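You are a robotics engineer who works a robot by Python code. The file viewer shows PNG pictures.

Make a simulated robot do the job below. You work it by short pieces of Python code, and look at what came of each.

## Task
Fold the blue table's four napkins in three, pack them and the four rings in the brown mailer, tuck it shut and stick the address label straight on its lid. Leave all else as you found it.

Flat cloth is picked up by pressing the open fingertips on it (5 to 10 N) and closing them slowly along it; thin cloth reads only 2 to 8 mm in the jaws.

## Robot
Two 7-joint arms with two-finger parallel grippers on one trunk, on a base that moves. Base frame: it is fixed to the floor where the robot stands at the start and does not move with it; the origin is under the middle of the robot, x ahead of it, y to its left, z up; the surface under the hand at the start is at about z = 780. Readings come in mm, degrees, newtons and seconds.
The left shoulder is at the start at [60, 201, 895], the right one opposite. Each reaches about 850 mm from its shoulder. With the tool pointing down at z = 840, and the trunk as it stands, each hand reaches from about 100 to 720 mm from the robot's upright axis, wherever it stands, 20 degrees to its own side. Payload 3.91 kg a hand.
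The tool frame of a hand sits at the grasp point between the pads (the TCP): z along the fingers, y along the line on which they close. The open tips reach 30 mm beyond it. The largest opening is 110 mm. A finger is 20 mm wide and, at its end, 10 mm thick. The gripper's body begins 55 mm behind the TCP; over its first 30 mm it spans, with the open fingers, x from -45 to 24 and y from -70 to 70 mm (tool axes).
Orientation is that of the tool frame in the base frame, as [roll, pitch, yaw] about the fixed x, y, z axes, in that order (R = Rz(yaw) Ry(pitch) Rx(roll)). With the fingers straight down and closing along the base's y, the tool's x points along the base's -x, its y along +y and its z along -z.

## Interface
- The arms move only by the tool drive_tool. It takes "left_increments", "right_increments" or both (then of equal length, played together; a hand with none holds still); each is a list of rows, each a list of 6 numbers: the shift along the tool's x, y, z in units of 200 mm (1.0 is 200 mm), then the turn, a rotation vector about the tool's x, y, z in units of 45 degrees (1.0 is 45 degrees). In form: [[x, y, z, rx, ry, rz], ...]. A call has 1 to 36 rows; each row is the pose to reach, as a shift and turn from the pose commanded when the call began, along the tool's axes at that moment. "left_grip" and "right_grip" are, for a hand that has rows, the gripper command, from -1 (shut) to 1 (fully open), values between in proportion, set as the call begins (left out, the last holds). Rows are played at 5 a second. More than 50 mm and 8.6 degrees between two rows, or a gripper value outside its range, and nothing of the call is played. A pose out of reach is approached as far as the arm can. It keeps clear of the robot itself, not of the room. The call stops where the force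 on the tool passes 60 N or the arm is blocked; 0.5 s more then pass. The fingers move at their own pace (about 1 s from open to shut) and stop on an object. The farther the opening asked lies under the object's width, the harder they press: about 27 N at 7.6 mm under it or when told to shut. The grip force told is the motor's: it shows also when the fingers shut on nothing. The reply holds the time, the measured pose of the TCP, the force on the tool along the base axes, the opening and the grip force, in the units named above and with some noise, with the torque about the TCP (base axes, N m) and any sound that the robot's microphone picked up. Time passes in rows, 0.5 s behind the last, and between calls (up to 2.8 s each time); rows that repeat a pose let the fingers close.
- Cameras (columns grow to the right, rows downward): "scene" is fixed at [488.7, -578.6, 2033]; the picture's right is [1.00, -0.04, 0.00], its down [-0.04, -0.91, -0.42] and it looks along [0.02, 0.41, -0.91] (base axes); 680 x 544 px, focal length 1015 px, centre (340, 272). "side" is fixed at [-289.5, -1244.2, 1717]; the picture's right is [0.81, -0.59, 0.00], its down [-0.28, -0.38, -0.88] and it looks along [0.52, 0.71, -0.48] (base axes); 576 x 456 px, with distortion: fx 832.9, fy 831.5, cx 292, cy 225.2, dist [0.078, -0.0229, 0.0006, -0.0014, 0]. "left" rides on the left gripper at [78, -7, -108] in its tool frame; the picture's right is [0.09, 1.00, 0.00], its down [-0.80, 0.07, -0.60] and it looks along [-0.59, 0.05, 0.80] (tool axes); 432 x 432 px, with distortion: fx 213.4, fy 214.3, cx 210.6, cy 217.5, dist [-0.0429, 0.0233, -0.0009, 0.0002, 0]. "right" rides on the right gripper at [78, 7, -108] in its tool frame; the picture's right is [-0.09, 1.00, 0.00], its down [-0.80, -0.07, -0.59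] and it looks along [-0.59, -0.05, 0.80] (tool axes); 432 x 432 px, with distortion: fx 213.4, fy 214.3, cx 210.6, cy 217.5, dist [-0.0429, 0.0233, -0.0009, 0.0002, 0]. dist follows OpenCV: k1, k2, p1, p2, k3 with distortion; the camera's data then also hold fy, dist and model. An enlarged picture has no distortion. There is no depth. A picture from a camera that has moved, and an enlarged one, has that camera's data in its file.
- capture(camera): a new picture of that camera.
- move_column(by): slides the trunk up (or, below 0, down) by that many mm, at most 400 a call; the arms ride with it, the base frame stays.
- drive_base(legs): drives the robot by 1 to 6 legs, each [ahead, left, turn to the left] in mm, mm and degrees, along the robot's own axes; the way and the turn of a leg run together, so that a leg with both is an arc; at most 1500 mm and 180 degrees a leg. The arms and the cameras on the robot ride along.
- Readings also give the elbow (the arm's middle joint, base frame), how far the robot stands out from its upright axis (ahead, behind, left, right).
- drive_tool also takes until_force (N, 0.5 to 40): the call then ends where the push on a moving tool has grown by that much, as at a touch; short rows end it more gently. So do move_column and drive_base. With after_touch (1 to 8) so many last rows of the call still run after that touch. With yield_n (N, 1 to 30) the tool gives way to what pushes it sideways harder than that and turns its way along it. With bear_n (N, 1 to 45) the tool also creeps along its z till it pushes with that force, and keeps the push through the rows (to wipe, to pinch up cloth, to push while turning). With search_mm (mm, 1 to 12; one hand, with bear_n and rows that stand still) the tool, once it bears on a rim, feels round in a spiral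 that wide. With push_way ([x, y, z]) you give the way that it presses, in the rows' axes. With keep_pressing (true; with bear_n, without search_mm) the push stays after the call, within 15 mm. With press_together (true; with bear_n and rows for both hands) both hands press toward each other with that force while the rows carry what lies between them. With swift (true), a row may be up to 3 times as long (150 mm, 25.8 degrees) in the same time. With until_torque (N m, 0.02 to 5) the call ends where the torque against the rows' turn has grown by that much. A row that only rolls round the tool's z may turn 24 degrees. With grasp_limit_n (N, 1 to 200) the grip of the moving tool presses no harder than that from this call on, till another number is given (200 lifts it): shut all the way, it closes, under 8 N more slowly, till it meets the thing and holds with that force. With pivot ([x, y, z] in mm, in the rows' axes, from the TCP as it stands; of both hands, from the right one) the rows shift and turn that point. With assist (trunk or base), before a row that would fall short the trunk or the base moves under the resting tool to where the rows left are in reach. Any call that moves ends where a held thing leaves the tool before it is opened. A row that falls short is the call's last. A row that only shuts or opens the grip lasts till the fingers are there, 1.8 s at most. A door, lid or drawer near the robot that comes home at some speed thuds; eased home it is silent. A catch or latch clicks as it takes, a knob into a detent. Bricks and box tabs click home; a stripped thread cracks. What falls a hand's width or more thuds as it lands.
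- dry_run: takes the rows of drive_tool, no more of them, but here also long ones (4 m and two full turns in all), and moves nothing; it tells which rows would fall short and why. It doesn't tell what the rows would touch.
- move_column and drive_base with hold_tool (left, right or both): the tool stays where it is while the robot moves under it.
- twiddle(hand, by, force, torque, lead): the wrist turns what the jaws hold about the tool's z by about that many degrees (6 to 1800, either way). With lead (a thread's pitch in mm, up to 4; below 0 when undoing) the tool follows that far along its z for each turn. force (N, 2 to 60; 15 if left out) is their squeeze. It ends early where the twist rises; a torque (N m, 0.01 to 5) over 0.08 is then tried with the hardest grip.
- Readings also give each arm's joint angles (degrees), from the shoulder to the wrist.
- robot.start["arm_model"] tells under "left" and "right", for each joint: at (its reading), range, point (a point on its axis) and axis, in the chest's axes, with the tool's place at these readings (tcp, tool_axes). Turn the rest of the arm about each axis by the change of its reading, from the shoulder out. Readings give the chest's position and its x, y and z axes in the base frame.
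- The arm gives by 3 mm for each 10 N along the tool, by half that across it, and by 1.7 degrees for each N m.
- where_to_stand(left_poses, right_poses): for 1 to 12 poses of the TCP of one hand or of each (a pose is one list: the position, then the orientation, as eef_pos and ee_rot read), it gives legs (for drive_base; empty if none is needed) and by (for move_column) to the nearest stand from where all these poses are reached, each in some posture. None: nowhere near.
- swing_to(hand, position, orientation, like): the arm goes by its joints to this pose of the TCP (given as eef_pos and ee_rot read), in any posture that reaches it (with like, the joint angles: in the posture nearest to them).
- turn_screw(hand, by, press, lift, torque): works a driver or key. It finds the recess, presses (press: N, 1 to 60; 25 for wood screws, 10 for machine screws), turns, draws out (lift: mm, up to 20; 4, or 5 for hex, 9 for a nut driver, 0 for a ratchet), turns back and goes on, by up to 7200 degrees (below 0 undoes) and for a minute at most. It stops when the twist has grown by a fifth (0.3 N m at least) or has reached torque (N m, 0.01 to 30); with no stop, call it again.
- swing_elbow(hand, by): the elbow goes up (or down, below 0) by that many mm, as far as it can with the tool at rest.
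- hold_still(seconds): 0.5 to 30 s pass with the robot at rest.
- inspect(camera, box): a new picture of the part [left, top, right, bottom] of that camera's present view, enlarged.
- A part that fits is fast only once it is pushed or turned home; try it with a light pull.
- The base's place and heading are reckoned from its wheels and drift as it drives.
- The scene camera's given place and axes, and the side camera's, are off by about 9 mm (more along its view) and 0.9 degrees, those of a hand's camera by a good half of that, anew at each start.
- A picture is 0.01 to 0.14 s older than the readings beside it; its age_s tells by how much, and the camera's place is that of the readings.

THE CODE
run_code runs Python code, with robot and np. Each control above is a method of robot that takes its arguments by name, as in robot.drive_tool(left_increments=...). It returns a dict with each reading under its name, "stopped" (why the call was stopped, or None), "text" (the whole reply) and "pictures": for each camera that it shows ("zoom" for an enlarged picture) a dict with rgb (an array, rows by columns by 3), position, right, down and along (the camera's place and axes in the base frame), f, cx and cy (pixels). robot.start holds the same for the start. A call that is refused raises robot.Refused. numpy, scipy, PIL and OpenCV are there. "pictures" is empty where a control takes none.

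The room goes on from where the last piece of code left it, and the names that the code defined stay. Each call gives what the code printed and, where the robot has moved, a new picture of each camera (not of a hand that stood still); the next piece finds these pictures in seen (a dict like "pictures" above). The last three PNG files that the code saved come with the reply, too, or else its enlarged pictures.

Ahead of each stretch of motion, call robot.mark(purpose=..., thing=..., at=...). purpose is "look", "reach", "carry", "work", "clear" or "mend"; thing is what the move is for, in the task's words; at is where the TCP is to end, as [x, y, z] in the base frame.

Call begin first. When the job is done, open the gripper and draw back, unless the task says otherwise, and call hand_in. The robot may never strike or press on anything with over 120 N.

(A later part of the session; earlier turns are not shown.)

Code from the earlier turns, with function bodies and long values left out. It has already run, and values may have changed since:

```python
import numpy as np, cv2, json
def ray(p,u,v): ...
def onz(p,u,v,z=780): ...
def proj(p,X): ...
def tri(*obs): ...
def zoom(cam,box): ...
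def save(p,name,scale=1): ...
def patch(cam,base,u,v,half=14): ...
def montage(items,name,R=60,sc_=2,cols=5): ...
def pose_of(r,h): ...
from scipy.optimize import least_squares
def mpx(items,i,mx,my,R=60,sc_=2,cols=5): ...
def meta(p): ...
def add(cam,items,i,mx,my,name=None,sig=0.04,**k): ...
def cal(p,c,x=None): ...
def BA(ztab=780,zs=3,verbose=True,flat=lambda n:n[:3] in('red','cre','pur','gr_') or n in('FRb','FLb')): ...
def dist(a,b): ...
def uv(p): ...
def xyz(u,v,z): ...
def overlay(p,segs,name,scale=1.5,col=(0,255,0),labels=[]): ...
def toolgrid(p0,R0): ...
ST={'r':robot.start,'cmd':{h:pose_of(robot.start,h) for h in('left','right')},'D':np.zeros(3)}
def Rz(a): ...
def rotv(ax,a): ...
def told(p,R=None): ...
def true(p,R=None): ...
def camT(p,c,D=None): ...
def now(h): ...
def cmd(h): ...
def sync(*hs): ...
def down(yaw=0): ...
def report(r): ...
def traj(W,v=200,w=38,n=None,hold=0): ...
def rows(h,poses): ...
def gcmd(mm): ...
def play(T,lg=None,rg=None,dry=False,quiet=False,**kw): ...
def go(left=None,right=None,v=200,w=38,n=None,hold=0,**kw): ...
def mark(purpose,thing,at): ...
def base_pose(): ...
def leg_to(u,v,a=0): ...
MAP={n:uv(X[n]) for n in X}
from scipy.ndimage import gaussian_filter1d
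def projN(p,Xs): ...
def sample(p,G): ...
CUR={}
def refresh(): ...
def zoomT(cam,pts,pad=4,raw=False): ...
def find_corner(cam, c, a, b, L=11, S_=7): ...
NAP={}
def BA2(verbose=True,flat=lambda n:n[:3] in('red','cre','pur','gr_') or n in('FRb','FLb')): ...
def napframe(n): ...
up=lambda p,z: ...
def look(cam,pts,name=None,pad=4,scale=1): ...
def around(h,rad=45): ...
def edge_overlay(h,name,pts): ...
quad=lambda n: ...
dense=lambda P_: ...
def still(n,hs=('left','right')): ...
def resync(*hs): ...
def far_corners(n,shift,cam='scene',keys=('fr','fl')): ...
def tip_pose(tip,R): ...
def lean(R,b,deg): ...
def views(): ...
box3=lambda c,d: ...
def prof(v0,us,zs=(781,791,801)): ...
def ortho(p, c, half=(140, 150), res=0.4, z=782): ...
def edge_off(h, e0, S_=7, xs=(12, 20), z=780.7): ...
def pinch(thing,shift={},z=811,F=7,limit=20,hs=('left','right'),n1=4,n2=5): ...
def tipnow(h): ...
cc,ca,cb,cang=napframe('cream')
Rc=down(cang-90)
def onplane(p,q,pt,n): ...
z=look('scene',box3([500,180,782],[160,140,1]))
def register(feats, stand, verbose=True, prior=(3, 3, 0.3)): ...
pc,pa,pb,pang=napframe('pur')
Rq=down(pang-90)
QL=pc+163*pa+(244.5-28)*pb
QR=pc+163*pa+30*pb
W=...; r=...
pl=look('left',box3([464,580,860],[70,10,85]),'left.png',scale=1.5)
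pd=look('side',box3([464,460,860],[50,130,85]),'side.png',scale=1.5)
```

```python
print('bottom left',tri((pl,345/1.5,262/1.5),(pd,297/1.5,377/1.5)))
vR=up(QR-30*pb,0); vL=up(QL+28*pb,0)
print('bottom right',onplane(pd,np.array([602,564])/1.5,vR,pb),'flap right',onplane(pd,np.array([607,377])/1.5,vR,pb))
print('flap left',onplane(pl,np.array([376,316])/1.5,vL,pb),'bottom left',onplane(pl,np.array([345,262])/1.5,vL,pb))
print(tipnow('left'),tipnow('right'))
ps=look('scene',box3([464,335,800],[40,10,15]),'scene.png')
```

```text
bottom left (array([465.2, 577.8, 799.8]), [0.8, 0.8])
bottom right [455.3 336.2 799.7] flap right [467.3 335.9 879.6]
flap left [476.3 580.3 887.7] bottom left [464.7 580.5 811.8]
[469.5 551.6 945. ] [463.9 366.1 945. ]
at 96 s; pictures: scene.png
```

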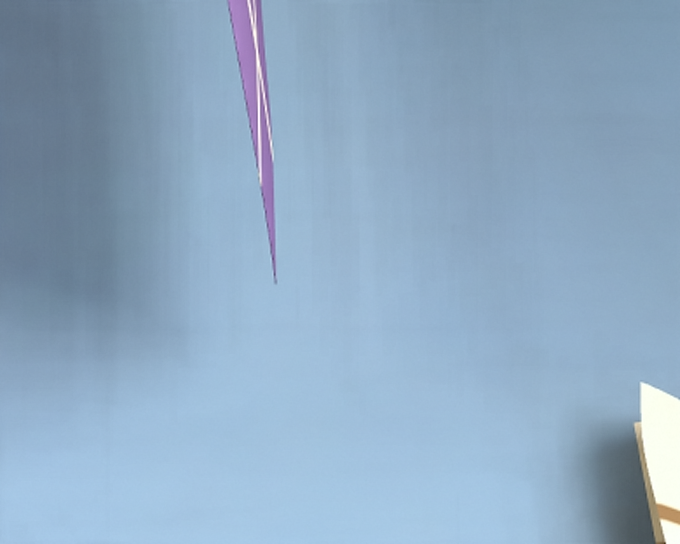

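```python
TL,TR=[up(tipnow(h),781) for h in('left','right')]
def Wf(T0,pts,a_,b_,R_): return [tip_pose(T0+d*a_+[0,0,z],lean(R_,b_,t)) for d,z,t in pts]
pts=[(-14,146,0),(-40,129,0),(-86,78,0)]
mark('work','purple napkin',Wf(TL,pts,pa,pb,Rq)[-1][0])
r=go(left=Wf(TL,pts,pa,pb,Rq),right=Wf(TR,pts,pa,pb,Rq),v=75,quiet=True)
def edge_along(cam,c0,d,e,S_=18,L=12,z=780.7):
    # finds a straight edge near c0, searching along d, averaging along e
    p=look(cam,box3(up(c0,z),[S_+8,S_+8,1])); s=np.arange(-S_,S_,.1); t=np.arange(-L/2,L/2,.3)
    I=sample(p,up(c0,z)+t[:,None,None]*e+s[None,:,None]*d).astype(float).mean(0)
    g=np.linalg.norm(gaussian_filter1d(I,4,axis=0,order=1),axis=1); k=g.argmax(); return round(s[k],1),round(g[k],1)
eL=edge_along('left',TL-10*pa+18*pb,pa,pb,S_=14); eR=edge_along('right',TR-10*pa+30*pb,pa,pb,S_=14); print(eL,eR)
pl=look('left',box3([425,580,820],[70,10,45]),'left.png',scale=1.5); pd=look('side',box3([425,460,830],[50,130,55]),'side.png',scale=1.5)
```

```text
(np.float64(0.7), np.float64(6.5)) (np.float64(1.2), np.float64(9.3))
at 98 s; pictures: scene, right, left, side, left.png, side.png
```

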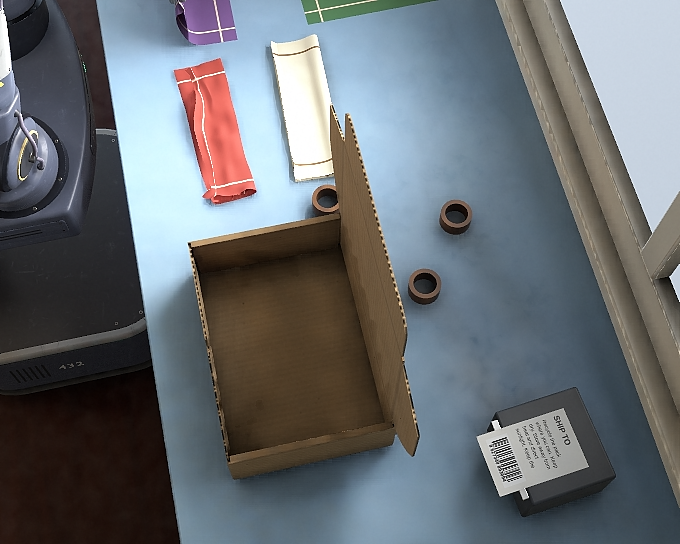

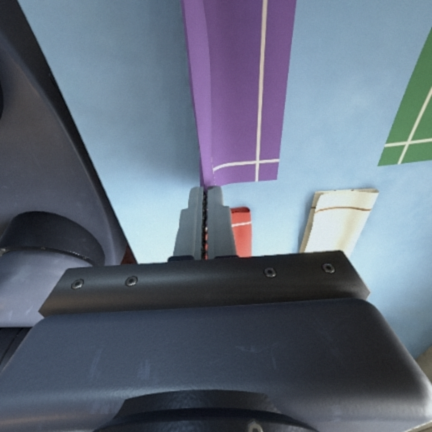

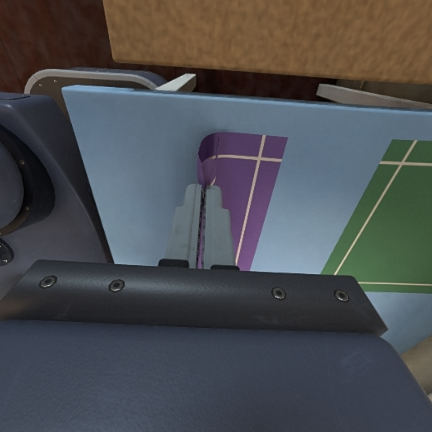

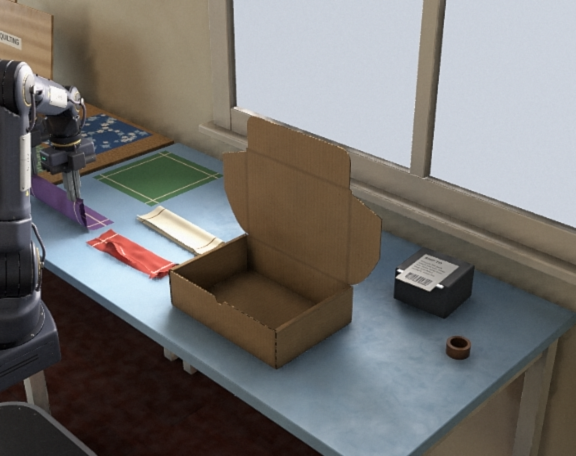

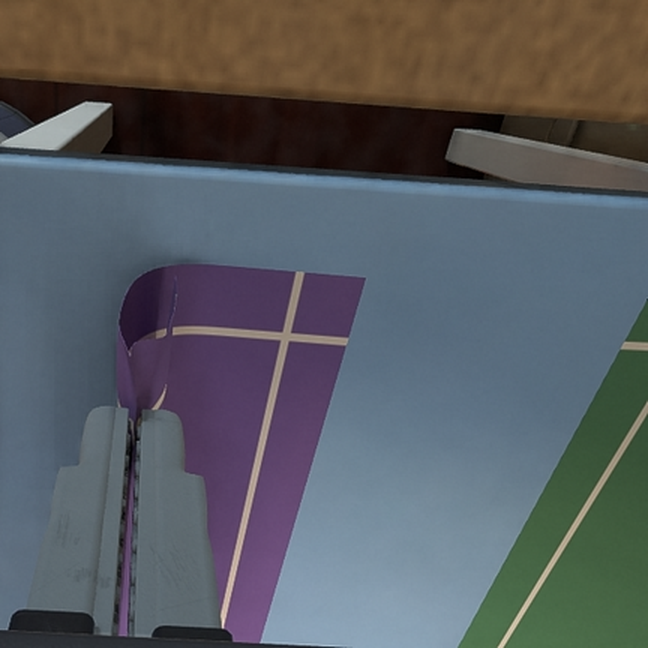

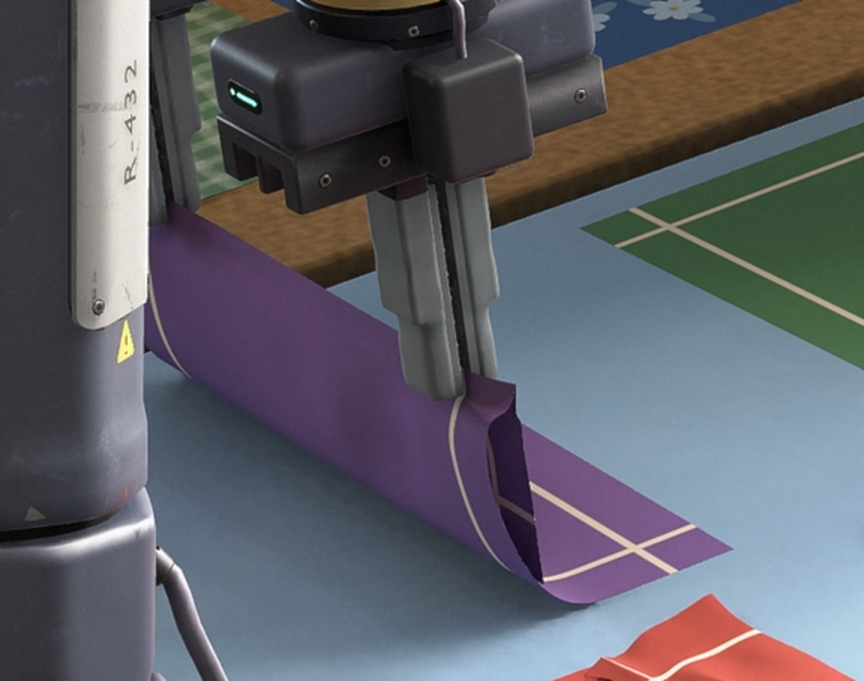

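```python
pts=[(-86,65,5),(-76,54,13),(-48,32,26),(-16,12,40)]
mark('work','purple napkin',Wf(TL,pts,pa,pb,Rq)[-1][0])
r=go(left=Wf(TL,pts,pa,pb,Rq),right=Wf(TR,pts,pa,pb,Rq),v=65,w=24)
gc,ga,gb,gang=napframe('gr'); Rg=down(gang-90); print(gang)
GL=gc+81.5*ga+(244.5-28)*gb; GR=gc+81.5*ga+30*gb
W=lambda h,G:[tip_pose(tipnow(h)+[0,0,12]+10*pa,cmd(h)[1]),tip_pose(tipnow(h)+[0,0,36]+40*pa,lean(Rq,pb,30))]
mark('clear','purple napkin',W('left',GL)[-1][0])
r=go(left=W('left',GL),right=W('right',GR),v=50,w=32,lg=20,rg=20,quiet=True)
mark('reach','green napkin',up(GL,815))
W=lambda G:[tip_pose(up(G-40*ga,812),lean(Rg,gb,6)),tip_pose(up(G,785),Rg)]
r=go(left=W(GL),right=W(GR),v=130,w=32,lg=36,rg=36)
pd=look('side',box3([425,460,790],[50,130,15]),'side.png',scale=1.5)
```

```text
t 101.3 stopped None base [-32.6, 348.8, 10.1] chest z 894.8
  left [471.6 551.9 814.1] z-ax [-0.64, 0.01, -0.77] F [ 0.5  0.5 -0.9] open 1.8 grip 16.4 elb [ 333.  602. 1124.] q [-8, 47, -7, 74, -10, 100, -81]
  right [467.4 365.3 815. ] z-ax [-0.64, 0.01, -0.76] F [-0.6 -0.2 -0.1] open 1.8 grip 16.3 elb [ 339.  245. 1103.] q [-33, 61, -18, 63, 13, 102, 114]
  > left joints allow a turn about the tool's z of: [120.0, -300.0]
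  > right joints allow a turn about the tool's z of: [80.0, -320.0]
0.808267963834034
t 105.4 stopped None base [-32.6, 348.8, 10.1] chest z 894.8
  left [644.1 557.7 812.7] z-ax [-0.0, -0.0, -1.0] F [ 0.   0.2 -0.4] open 35.8 grip 0.0 elb [ 346.  598. 1111.] q [-7, 50, -6, 59, -16, 73, -81]
  right [647.9 370.6 814.3] z-ax [-0.0, -0.0, -1.0] F [0.2 0.2 0.3] open 35.8 grip 0.1 elb [ 357.  263. 1070.] q [-32, 68, -23, 40, 3, 81, 110]
  > left joints allow a turn about the tool's z of: [100.0, -280.0]
  > right joints allow a turn about the tool's z of: [70.0, -300.0]
at 105 s; pictures: scene, right, left, side, side.png
```

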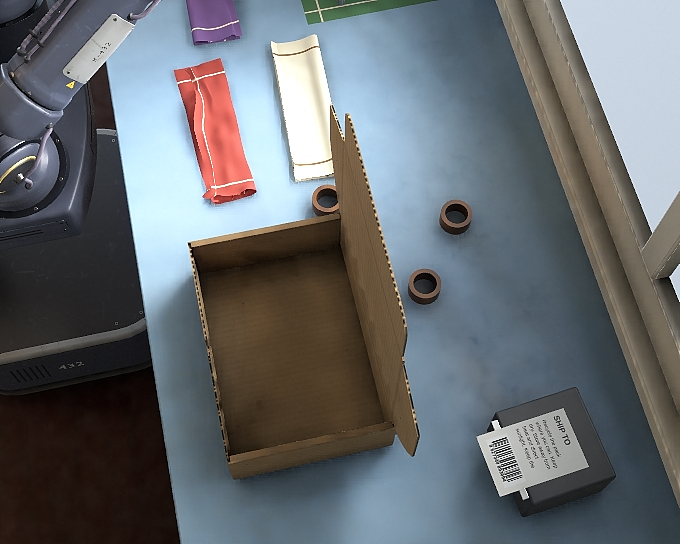

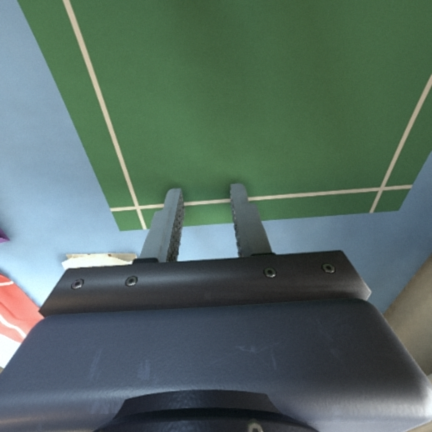

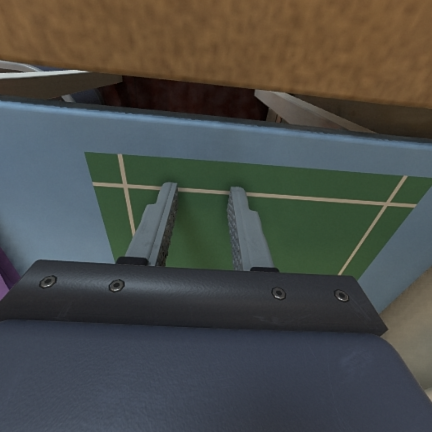

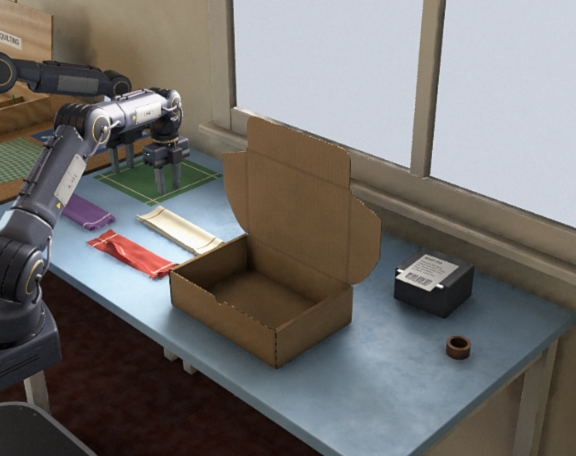

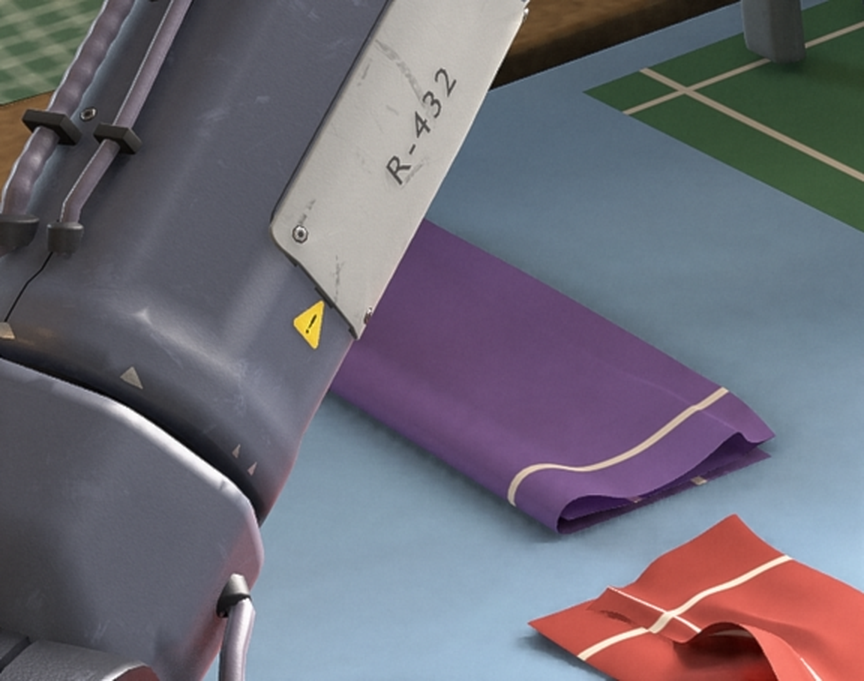

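```python
r=pinch('green napkin')
if min(r['left_opening'],r['right_opening'])>1:
    TL,TR=[up(now(h)[0],781) for h in('left','right')]
    pts=[(-14,68,0),(-70,132,0),(-115,163,0)]
    mark('work','green napkin',Wf(TL,pts,ga,gb,Rg)[-1][0])
    r=go(left=Wf(TL,pts,ga,gb,Rg),right=Wf(TR,pts,ga,gb,Rg),v=115)
    TL,TR=[up(tipnow(h),781) for h in('left','right')]
pl=look('left',box3([530,583,860],[70,10,85]),'left.png',scale=1.5); pd=look('side',box3([530,460,860],[50,130,85]),'side.png',scale=1.5)
```

```text
t 110.0 stopped None base [-32.6, 348.8, 10.1] chest z 894.9
  left [644.  557.2 811.1] z-ax [0.01, -0.0, -1.0] F [-1.1 -0.3  7.3] open 1.8 grip 15.6 elb [ 346.  599. 1110.] q [-7, 50, -6, 59, -16, 72, -81]
  right [647.2 370.  811.2] z-ax [0.01, 0.0, -1.0] F [0.2 0.7 7. ] open 1.8 grip 16.5 elb [ 356.  262. 1071.] q [-32, 68, -23, 41, 3, 80, 109]
  > left joints allow a turn about the tool's z of: [100.0, -280.0]
  > right joints allow a turn about the tool's z of: [70.0, -300.0]
t 112.6 stopped None base [-32.6, 348.8, 10.1] chest z 894.8
  left [528.8 555.9 973.2] z-ax [-0.01, -0.0, -1.0] F [-0.1  0.  -0.7] open 1.8 grip 15.7 elb [ 223.  624. 1197.] q [-16, 24, -5, 73, -18, 87, -76]
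  right [532.1 368.1 972.8] z-ax [0.0, 0.0, -1.0] F [0.3 0.6 0.3] open 1.8 grip 16.2 elb [ 250.  228. 1182.] q [-47, 44, -26, 59, 0, 89, 116]
  > left joints allow a turn about the tool's z of: [100.0, -300.0]
  > right joints allow a turn about the tool's z of: [70.0, -310.0]
at 113 s; pictures: scene, right, left, side, left.png, side.png
```

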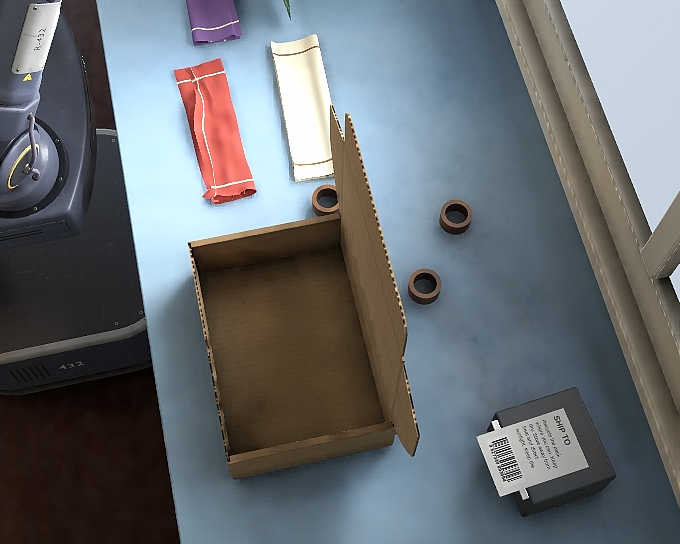

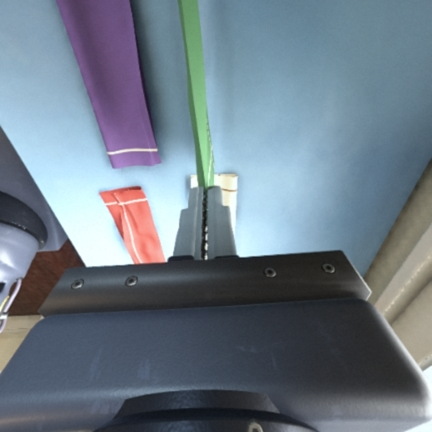

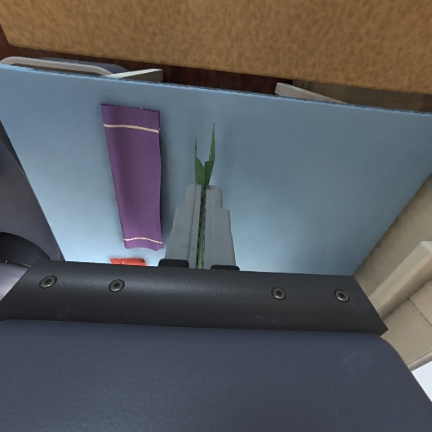

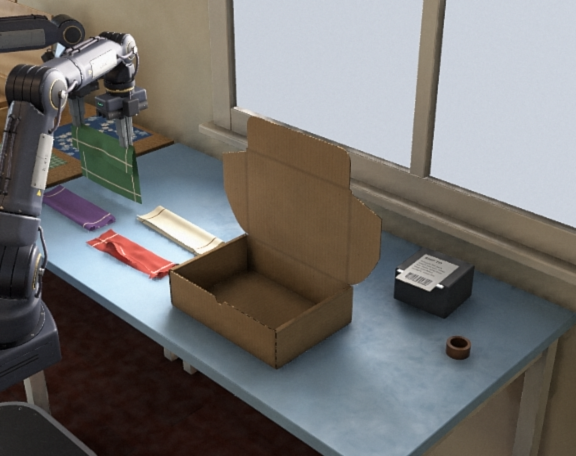

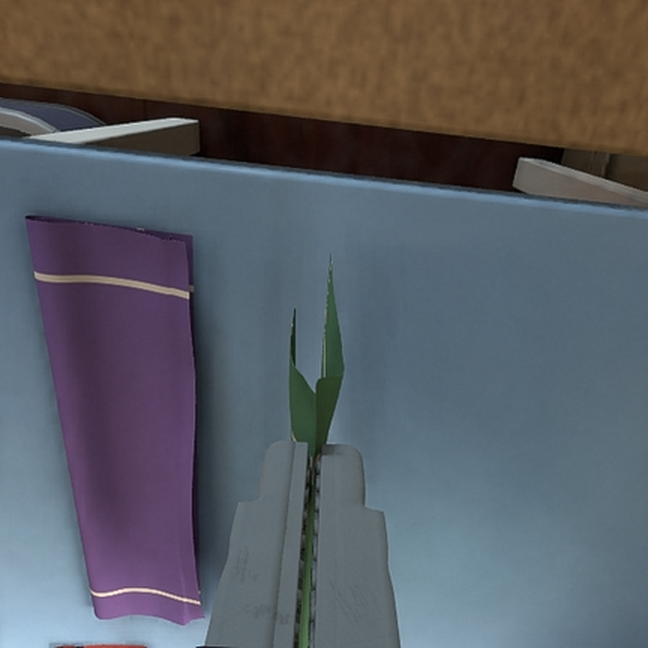

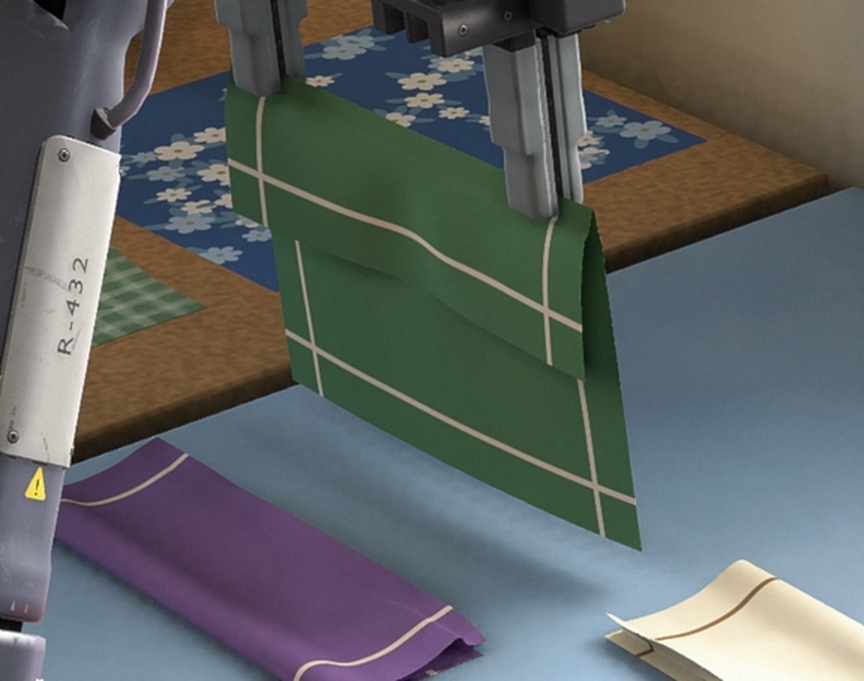

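```python
vR=up(GR-30*gb,0)
print('bottom left',tri((pl,331/1.5,255/1.5),(pd,293/1.5,381/1.5))[0],'bottom right',onplane(pd,np.array([642,551])/1.5,vR,gb),'flap right',onplane(pd,np.array([584,379])/1.5,vR,gb),TL,TR)
pts=[(14,146,0),(46,130,0),(92,78,0)]
mark('work','green napkin',Wf(TL,pts,ga,gb,Rg)[-1][0])
r=go(left=Wf(TL,pts,ga,gb,Rg),right=Wf(TR,pts,ga,gb,Rg),v=75,quiet=True)
eL=edge_along('left',TL+14*ga+18*gb,ga,gb,S_=14); eR=edge_along('right',TR+14*ga+30*gb,ga,gb,S_=14); print(eL,eR)
pl=look('left',box3([585,583,820],[70,10,45]),'left.png',scale=1.5); pd=look('side',box3([585,460,830],[50,130,55]),'side.png',scale=1.5)
```

```text
bottom left [531.9 580.3 797.1] bottom right [541.9 339.2 795.7] flap right [521.9 338.9 880.3] [529.  555.6 781. ] [532.2 368.4 781. ]
(np.float64(-5.8), np.float64(7.8)) (np.float64(-6.1), np.float64(8.9))
at 116 s; pictures: scene, right, left, side, left.png, side.png
```

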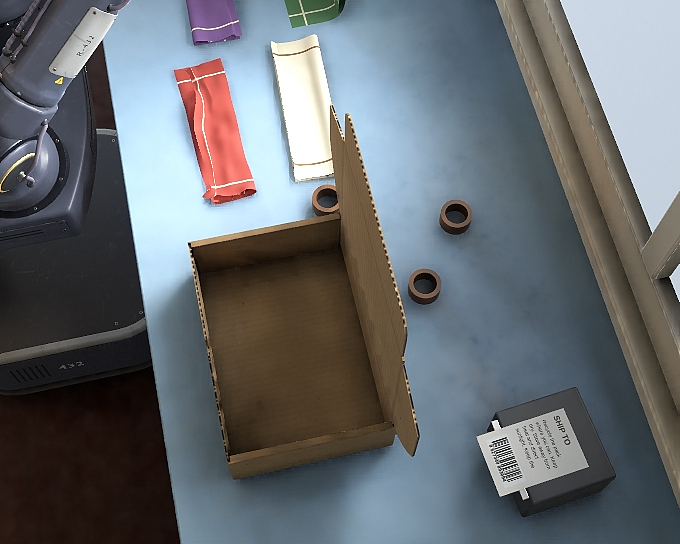

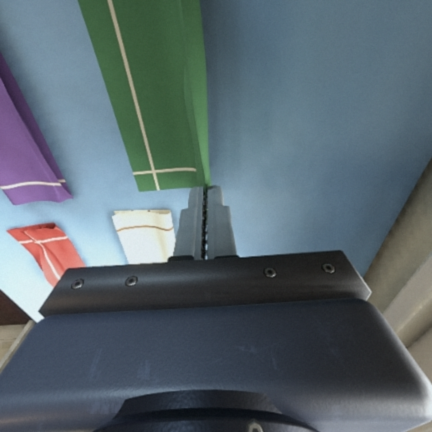

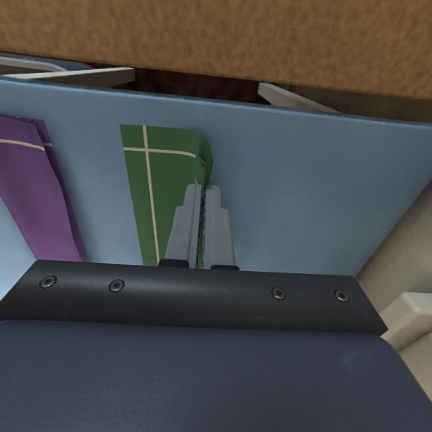

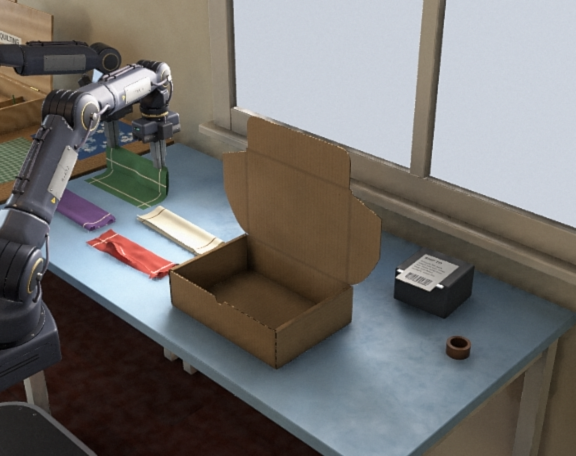

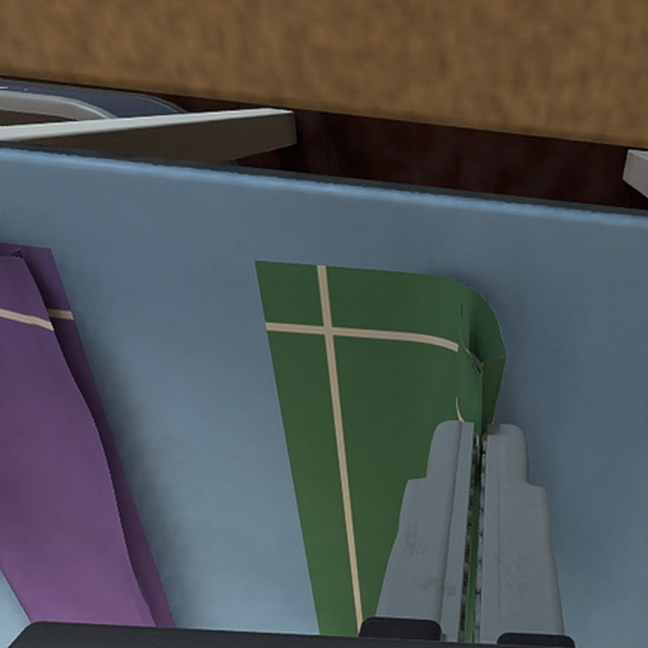

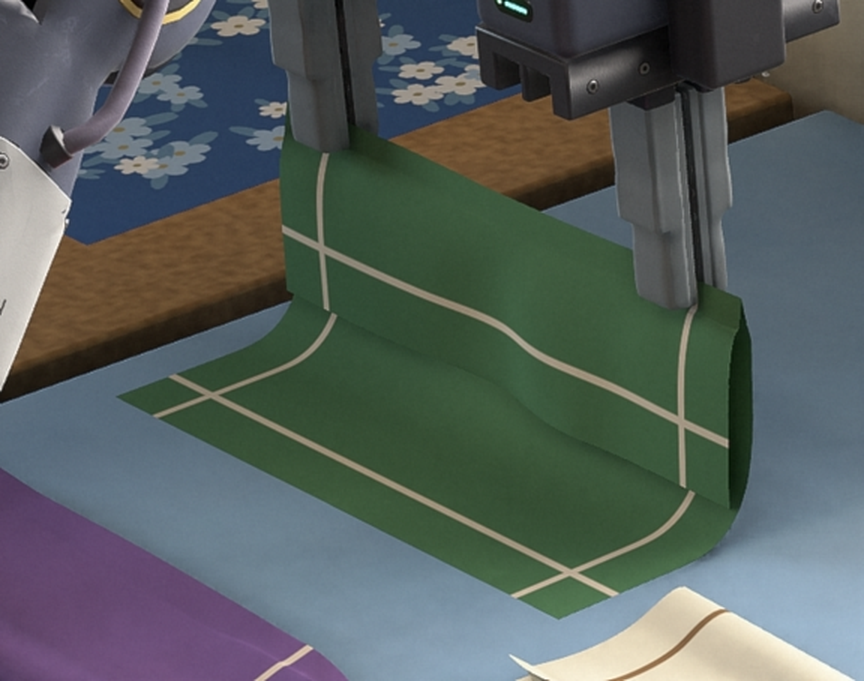

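```python
pts=[(91,65,-5),(80,54,-12),(50,32,-21),(15,11,-28)]
mark('work','green napkin',Wf(TL,pts,ga,gb,Rg)[-1][0])
r=go(left=Wf(TL,pts,ga,gb,Rg),right=Wf(TR,pts,ga,gb,Rg),v=65,w=22)
W=lambda h:[tip_pose(tipnow(h)+[0,0,12]-9*ga,cmd(h)[1]),tip_pose(tipnow(h)+[0,0,38]-20*ga,lean(Rg,gb,-20))]
mark('clear','green napkin',W('left')[-1][0])
r=go(left=W('left'),right=W('right'),v=50,w=32,lg=20,rg=20,quiet=True)
mark('reach','green napkin',[570,564,850])
r=go(left=[tip_pose([545,568,842],down(-45)),tip_pose([568,564,825],down(gang))],right=[tip_pose([548,352,842],down(-45)),tip_pose([571,359,825],down(gang))],v=100,w=42,lg=34,rg=34)
for h,v0 in(('left',560),('right',365)):
    z=look(h,box3([570,v0,783],[60,60,1])); ortho(z,[570,v0],(65,65),.2,z=784).save(h+'.png')
pd=look('side',box3([570,460,790],[50,130,15]),'side.png',scale=1.5)
```

```text
t 119.1 stopped None base [-32.6, 348.8, 10.1] chest z 894.8
  left [529.7 555.7 817.8] z-ax [0.47, 0.01, -0.88] F [-0.3  0.1 -0.2] open 1.8 grip 15.8 elb [ 206.  620. 1205.] q [-20, 22, -17, 113, -40, 23, -55]
  right [533.4 368.3 816.8] z-ax [0.47, 0.01, -0.88] F [0.9 0.4 0.3] open 1.8 grip 16.0 elb [ 207.  271. 1189.] q [-61, 46, -38, 100, -10, 28, 128]
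  > left joints allow a turn about the tool's z of: [130.0, -310.0]
  > right joints allow a turn about the tool's z of: [100.0, -340.0]
t 124.1 stopped None base [-32.6, 348.8, 10.1] chest z 895.2
  left [568.1 563.5 853.8] z-ax [-0.0, -0.0, -1.0] F [ 0.2  0.3 -0.4] open 33.7 grip 0.0 elb [ 277.  573. 1176.] q [-23, 37, -27, 78, -4, 68, 3]
  right [571.2 359.5 853.8] z-ax [-0.0, -0.0, -1.0] F [0.1 0.2 0.1] open 33.7 grip 0.1 elb [ 311.  204. 1145.] q [-31, 50, -7, 65, -13, 74, 30]
  > left joints allow a turn about the tool's z of: [190.0, -210.0]
  > right joints allow a turn about the tool's z of: [170.0, -220.0]
at 124 s; pictures: scene, right, left, side, left.png, right.png, side.png
```

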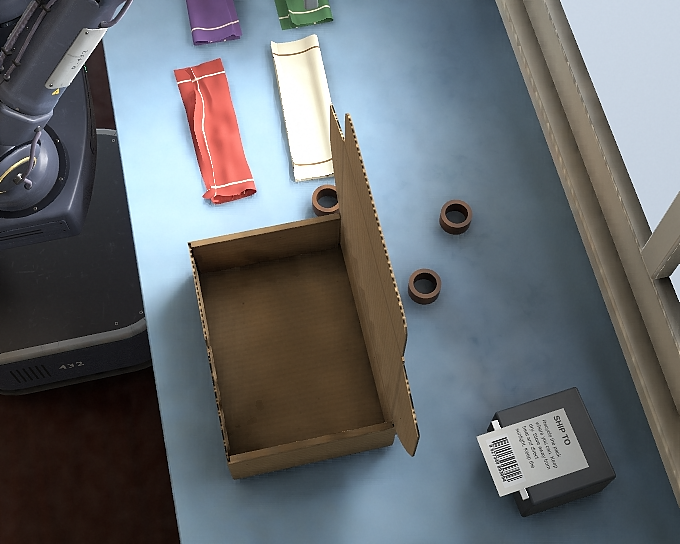

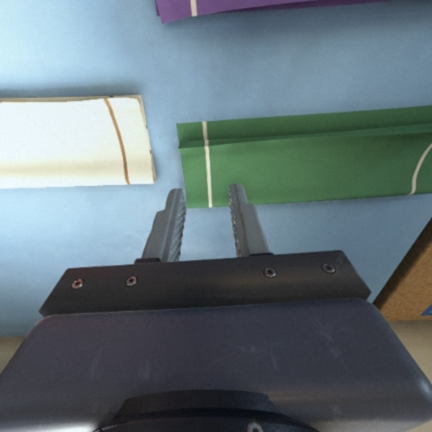

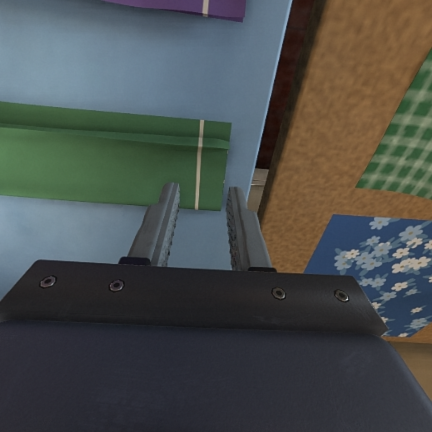

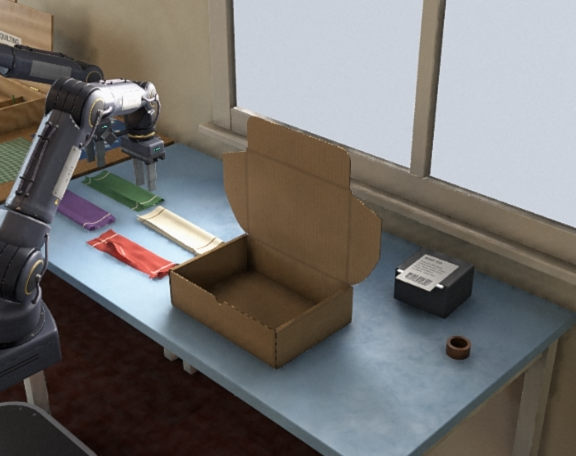

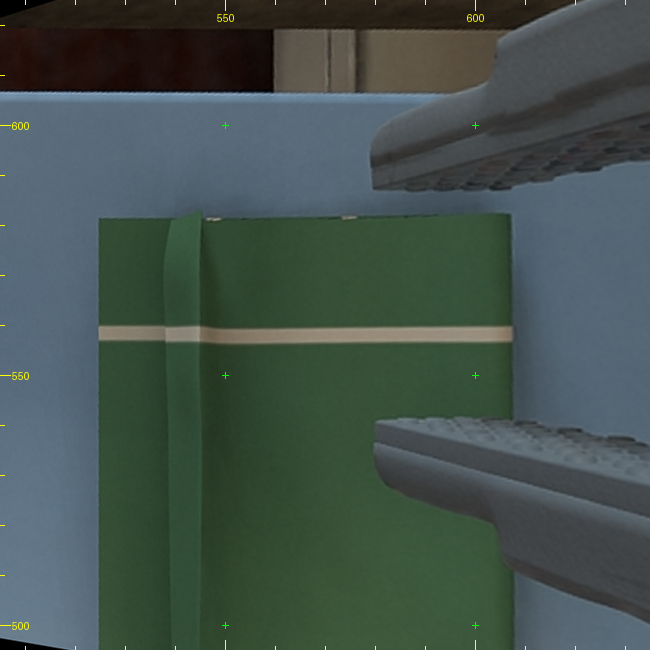

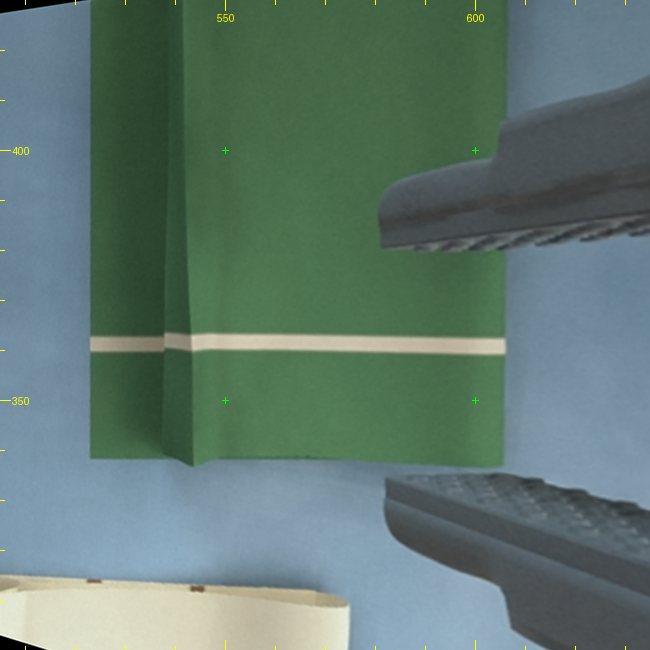

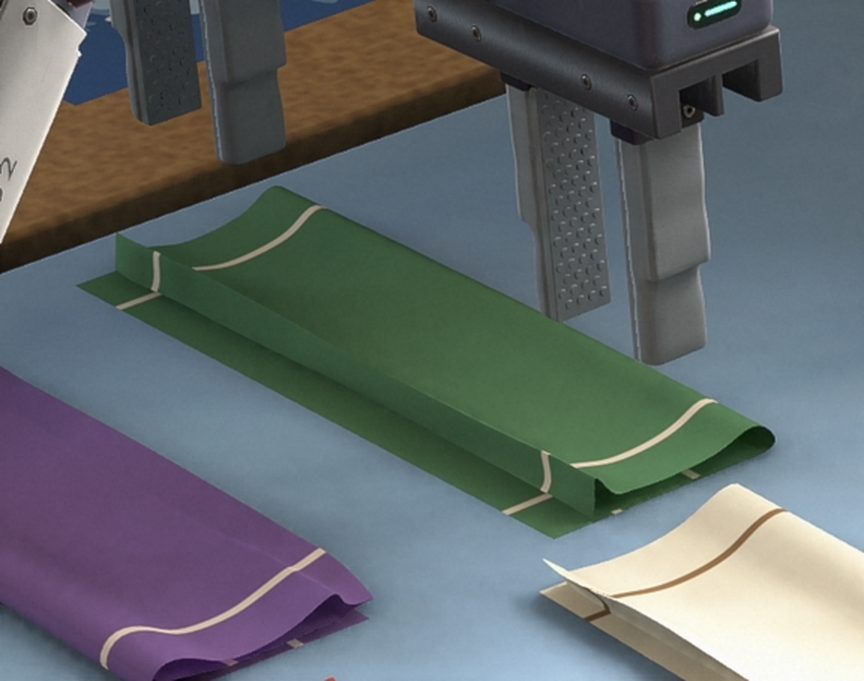

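```python
def pinch_ends(thing,bdir,z=813,F=8,inw=17):
    mark('work',thing,up(cmd('left')[0]-inw*bdir,z))
    T={h:[(up(cmd(h)[0],zz),cmd(h)[1]) for zz in [z+2,z,z-.5,z-.5,z-.5]] for h in('left','right')}
    play(T,bear_n=F,quiet=True); resync()
    T={h:[(cmd(h)[0]+s*d*inw*bdir,cmd(h)[1]) for d in(.5,1,1,1,1,1)] for h,s in(('left',-1),('right',1))}
    r=play(T,lg=0,rg=0,bear_n=F,grasp_limit_n=20); resync(); return r
R0=down(0.3); bd=Rz(0.3)@[0,1,0]
mark('reach','green napkin',[570,560.5,818])
r=go(left=[tip_pose([570,560.5,789],R0)],right=[tip_pose([571,359.5,789],R0)],v=90,quiet=True)
r=pinch_ends('green napkin',bd)
look('left',around('left',60),'left.png',scale=1.5); look('right',around('right',60),'right.png',scale=1.5); pd=look('side',box3([570,460,790],[50,130,15]),'side.png',scale=1.5)
```

```text
t 127.9 stopped None base [-32.6, 348.8, 10.1] chest z 895.3
  left [570.7 543.1 811.5] z-ax [-0.0, -0.01, -1.0] F [-0.6  0.   7.8] open 2.0 grip 13.9 elb [ 294.  563. 1164.] q [-22, 41, -26, 81, -4, 62, 4]
  right [571.4 376.8 811.7] z-ax [0.0, -0.0, -1.0] F [0.1 0.1 7.7] open 2.0 grip 12.5 elb [ 324.  219. 1129.] q [-32, 54, -7, 66, -13, 69, 33]
  > left joints allow a turn about the tool's z of: [200.0, -210.0]
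  > right joints allow a turn about the tool's z of: [170.0, -220.0]
at 128 s; pictures: scene, right, left, side, left.png, right.png, side.png
```

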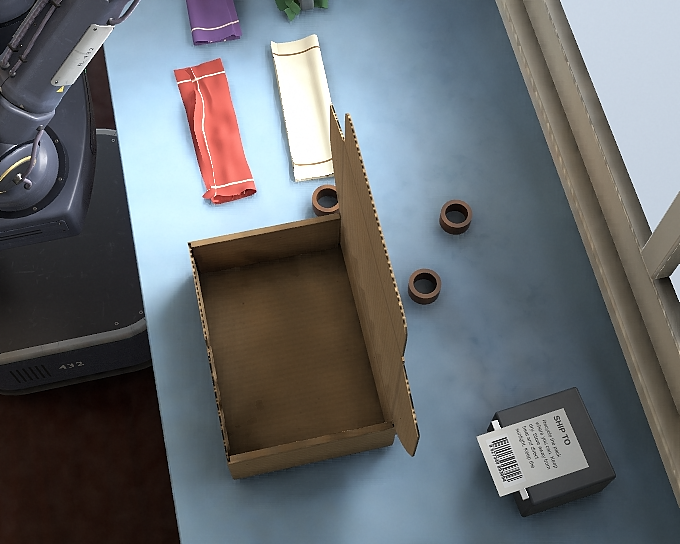

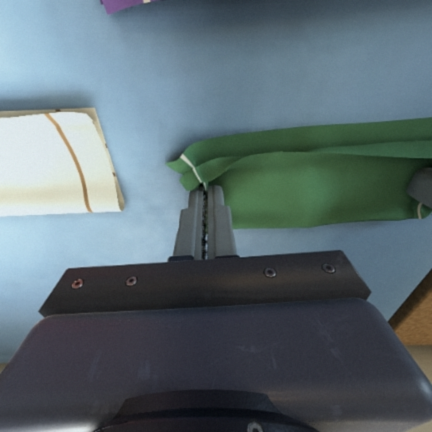

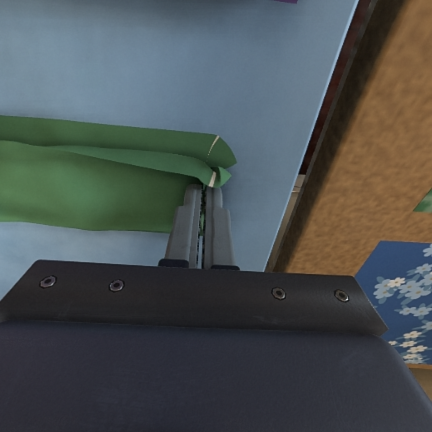

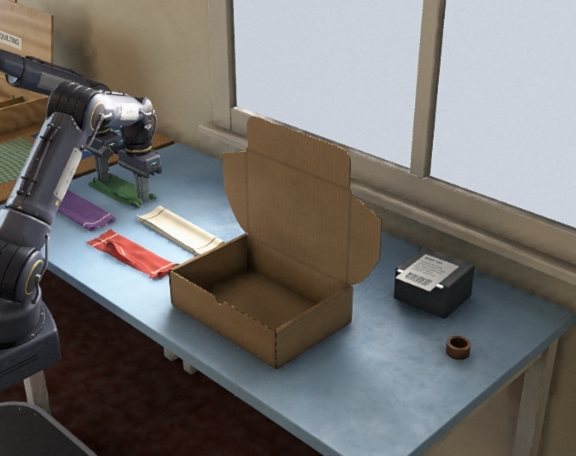

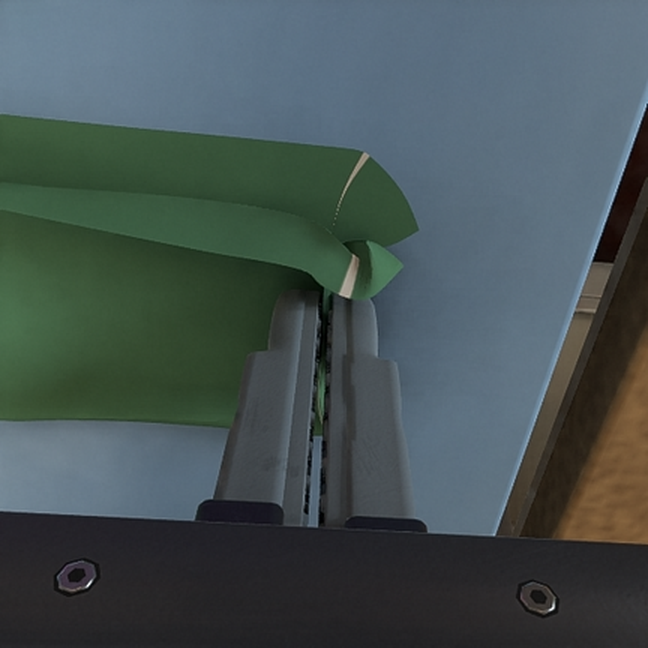

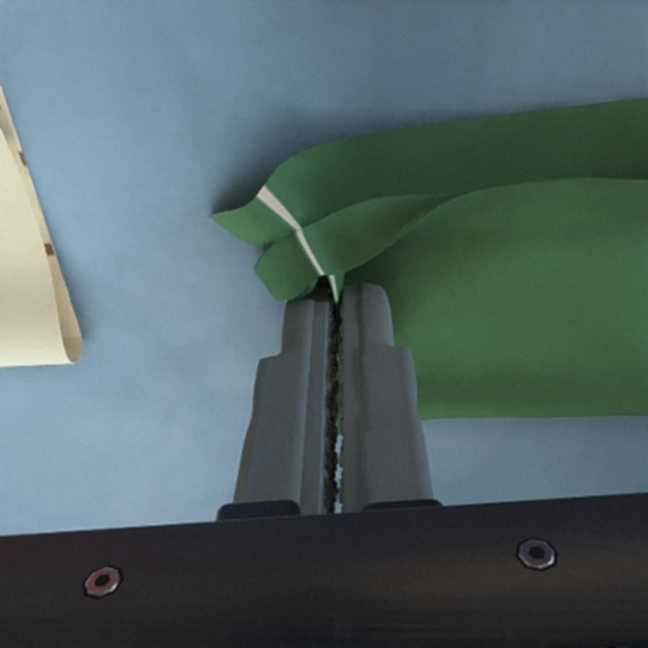

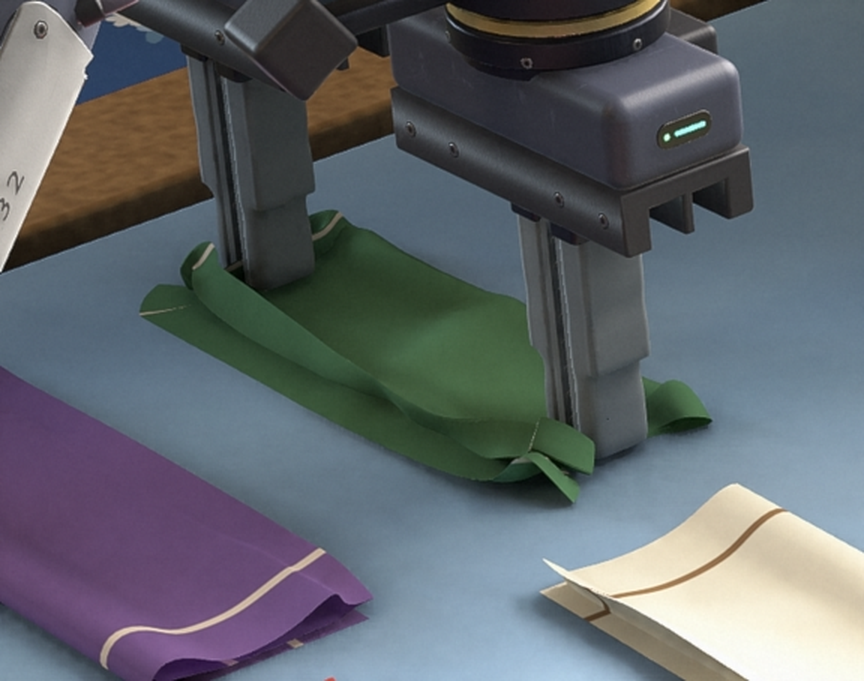

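```python
mark('carry','green napkin',[530,540,930])
def W(h,s): 
    T0=up(now(h)[0],782); return [tip_pose(T0+s*2*bd+[-3,0,35],R0),tip_pose(T0+s*3*bd+[-60,0,125],R0)]
r=go(left=W('left',-1),right=W('right',1),v=100)
look('left',around('left',90),'left.png',scale=1.5); look('right',around('right',90),'right.png',scale=1.5); pd=look('side',box3([510,460,890],[50,130,35]),'side.png',scale=1.5)
```

```text
t 130.1 stopped None base [-32.6, 348.8, 10.1] chest z 895.2
  left [510.2 540.8 935.5] z-ax [-0.0, 0.0, -1.0] F [ 0.1  0.3 -0.5] open 1.8 grip 16.4 elb [ 208.  589. 1210.] q [-32, 25, -27, 83, -9, 77, 9]
  right [511.3 379.9 935.9] z-ax [0.0, -0.0, -1.0] F [ 0.1 -0.   0. ] open 2.0 grip 16.5 elb [ 261.  195. 1183.] q [-39, 41, -6, 68, -13, 82, 37]
  > left joints allow a turn about the tool's z of: [190.0, -210.0]
  > right joints allow a turn about the tool's z of: [170.0, -230.0]
at 130 s; pictures: scene, right, left, side, left.png, right.png, side.png
```

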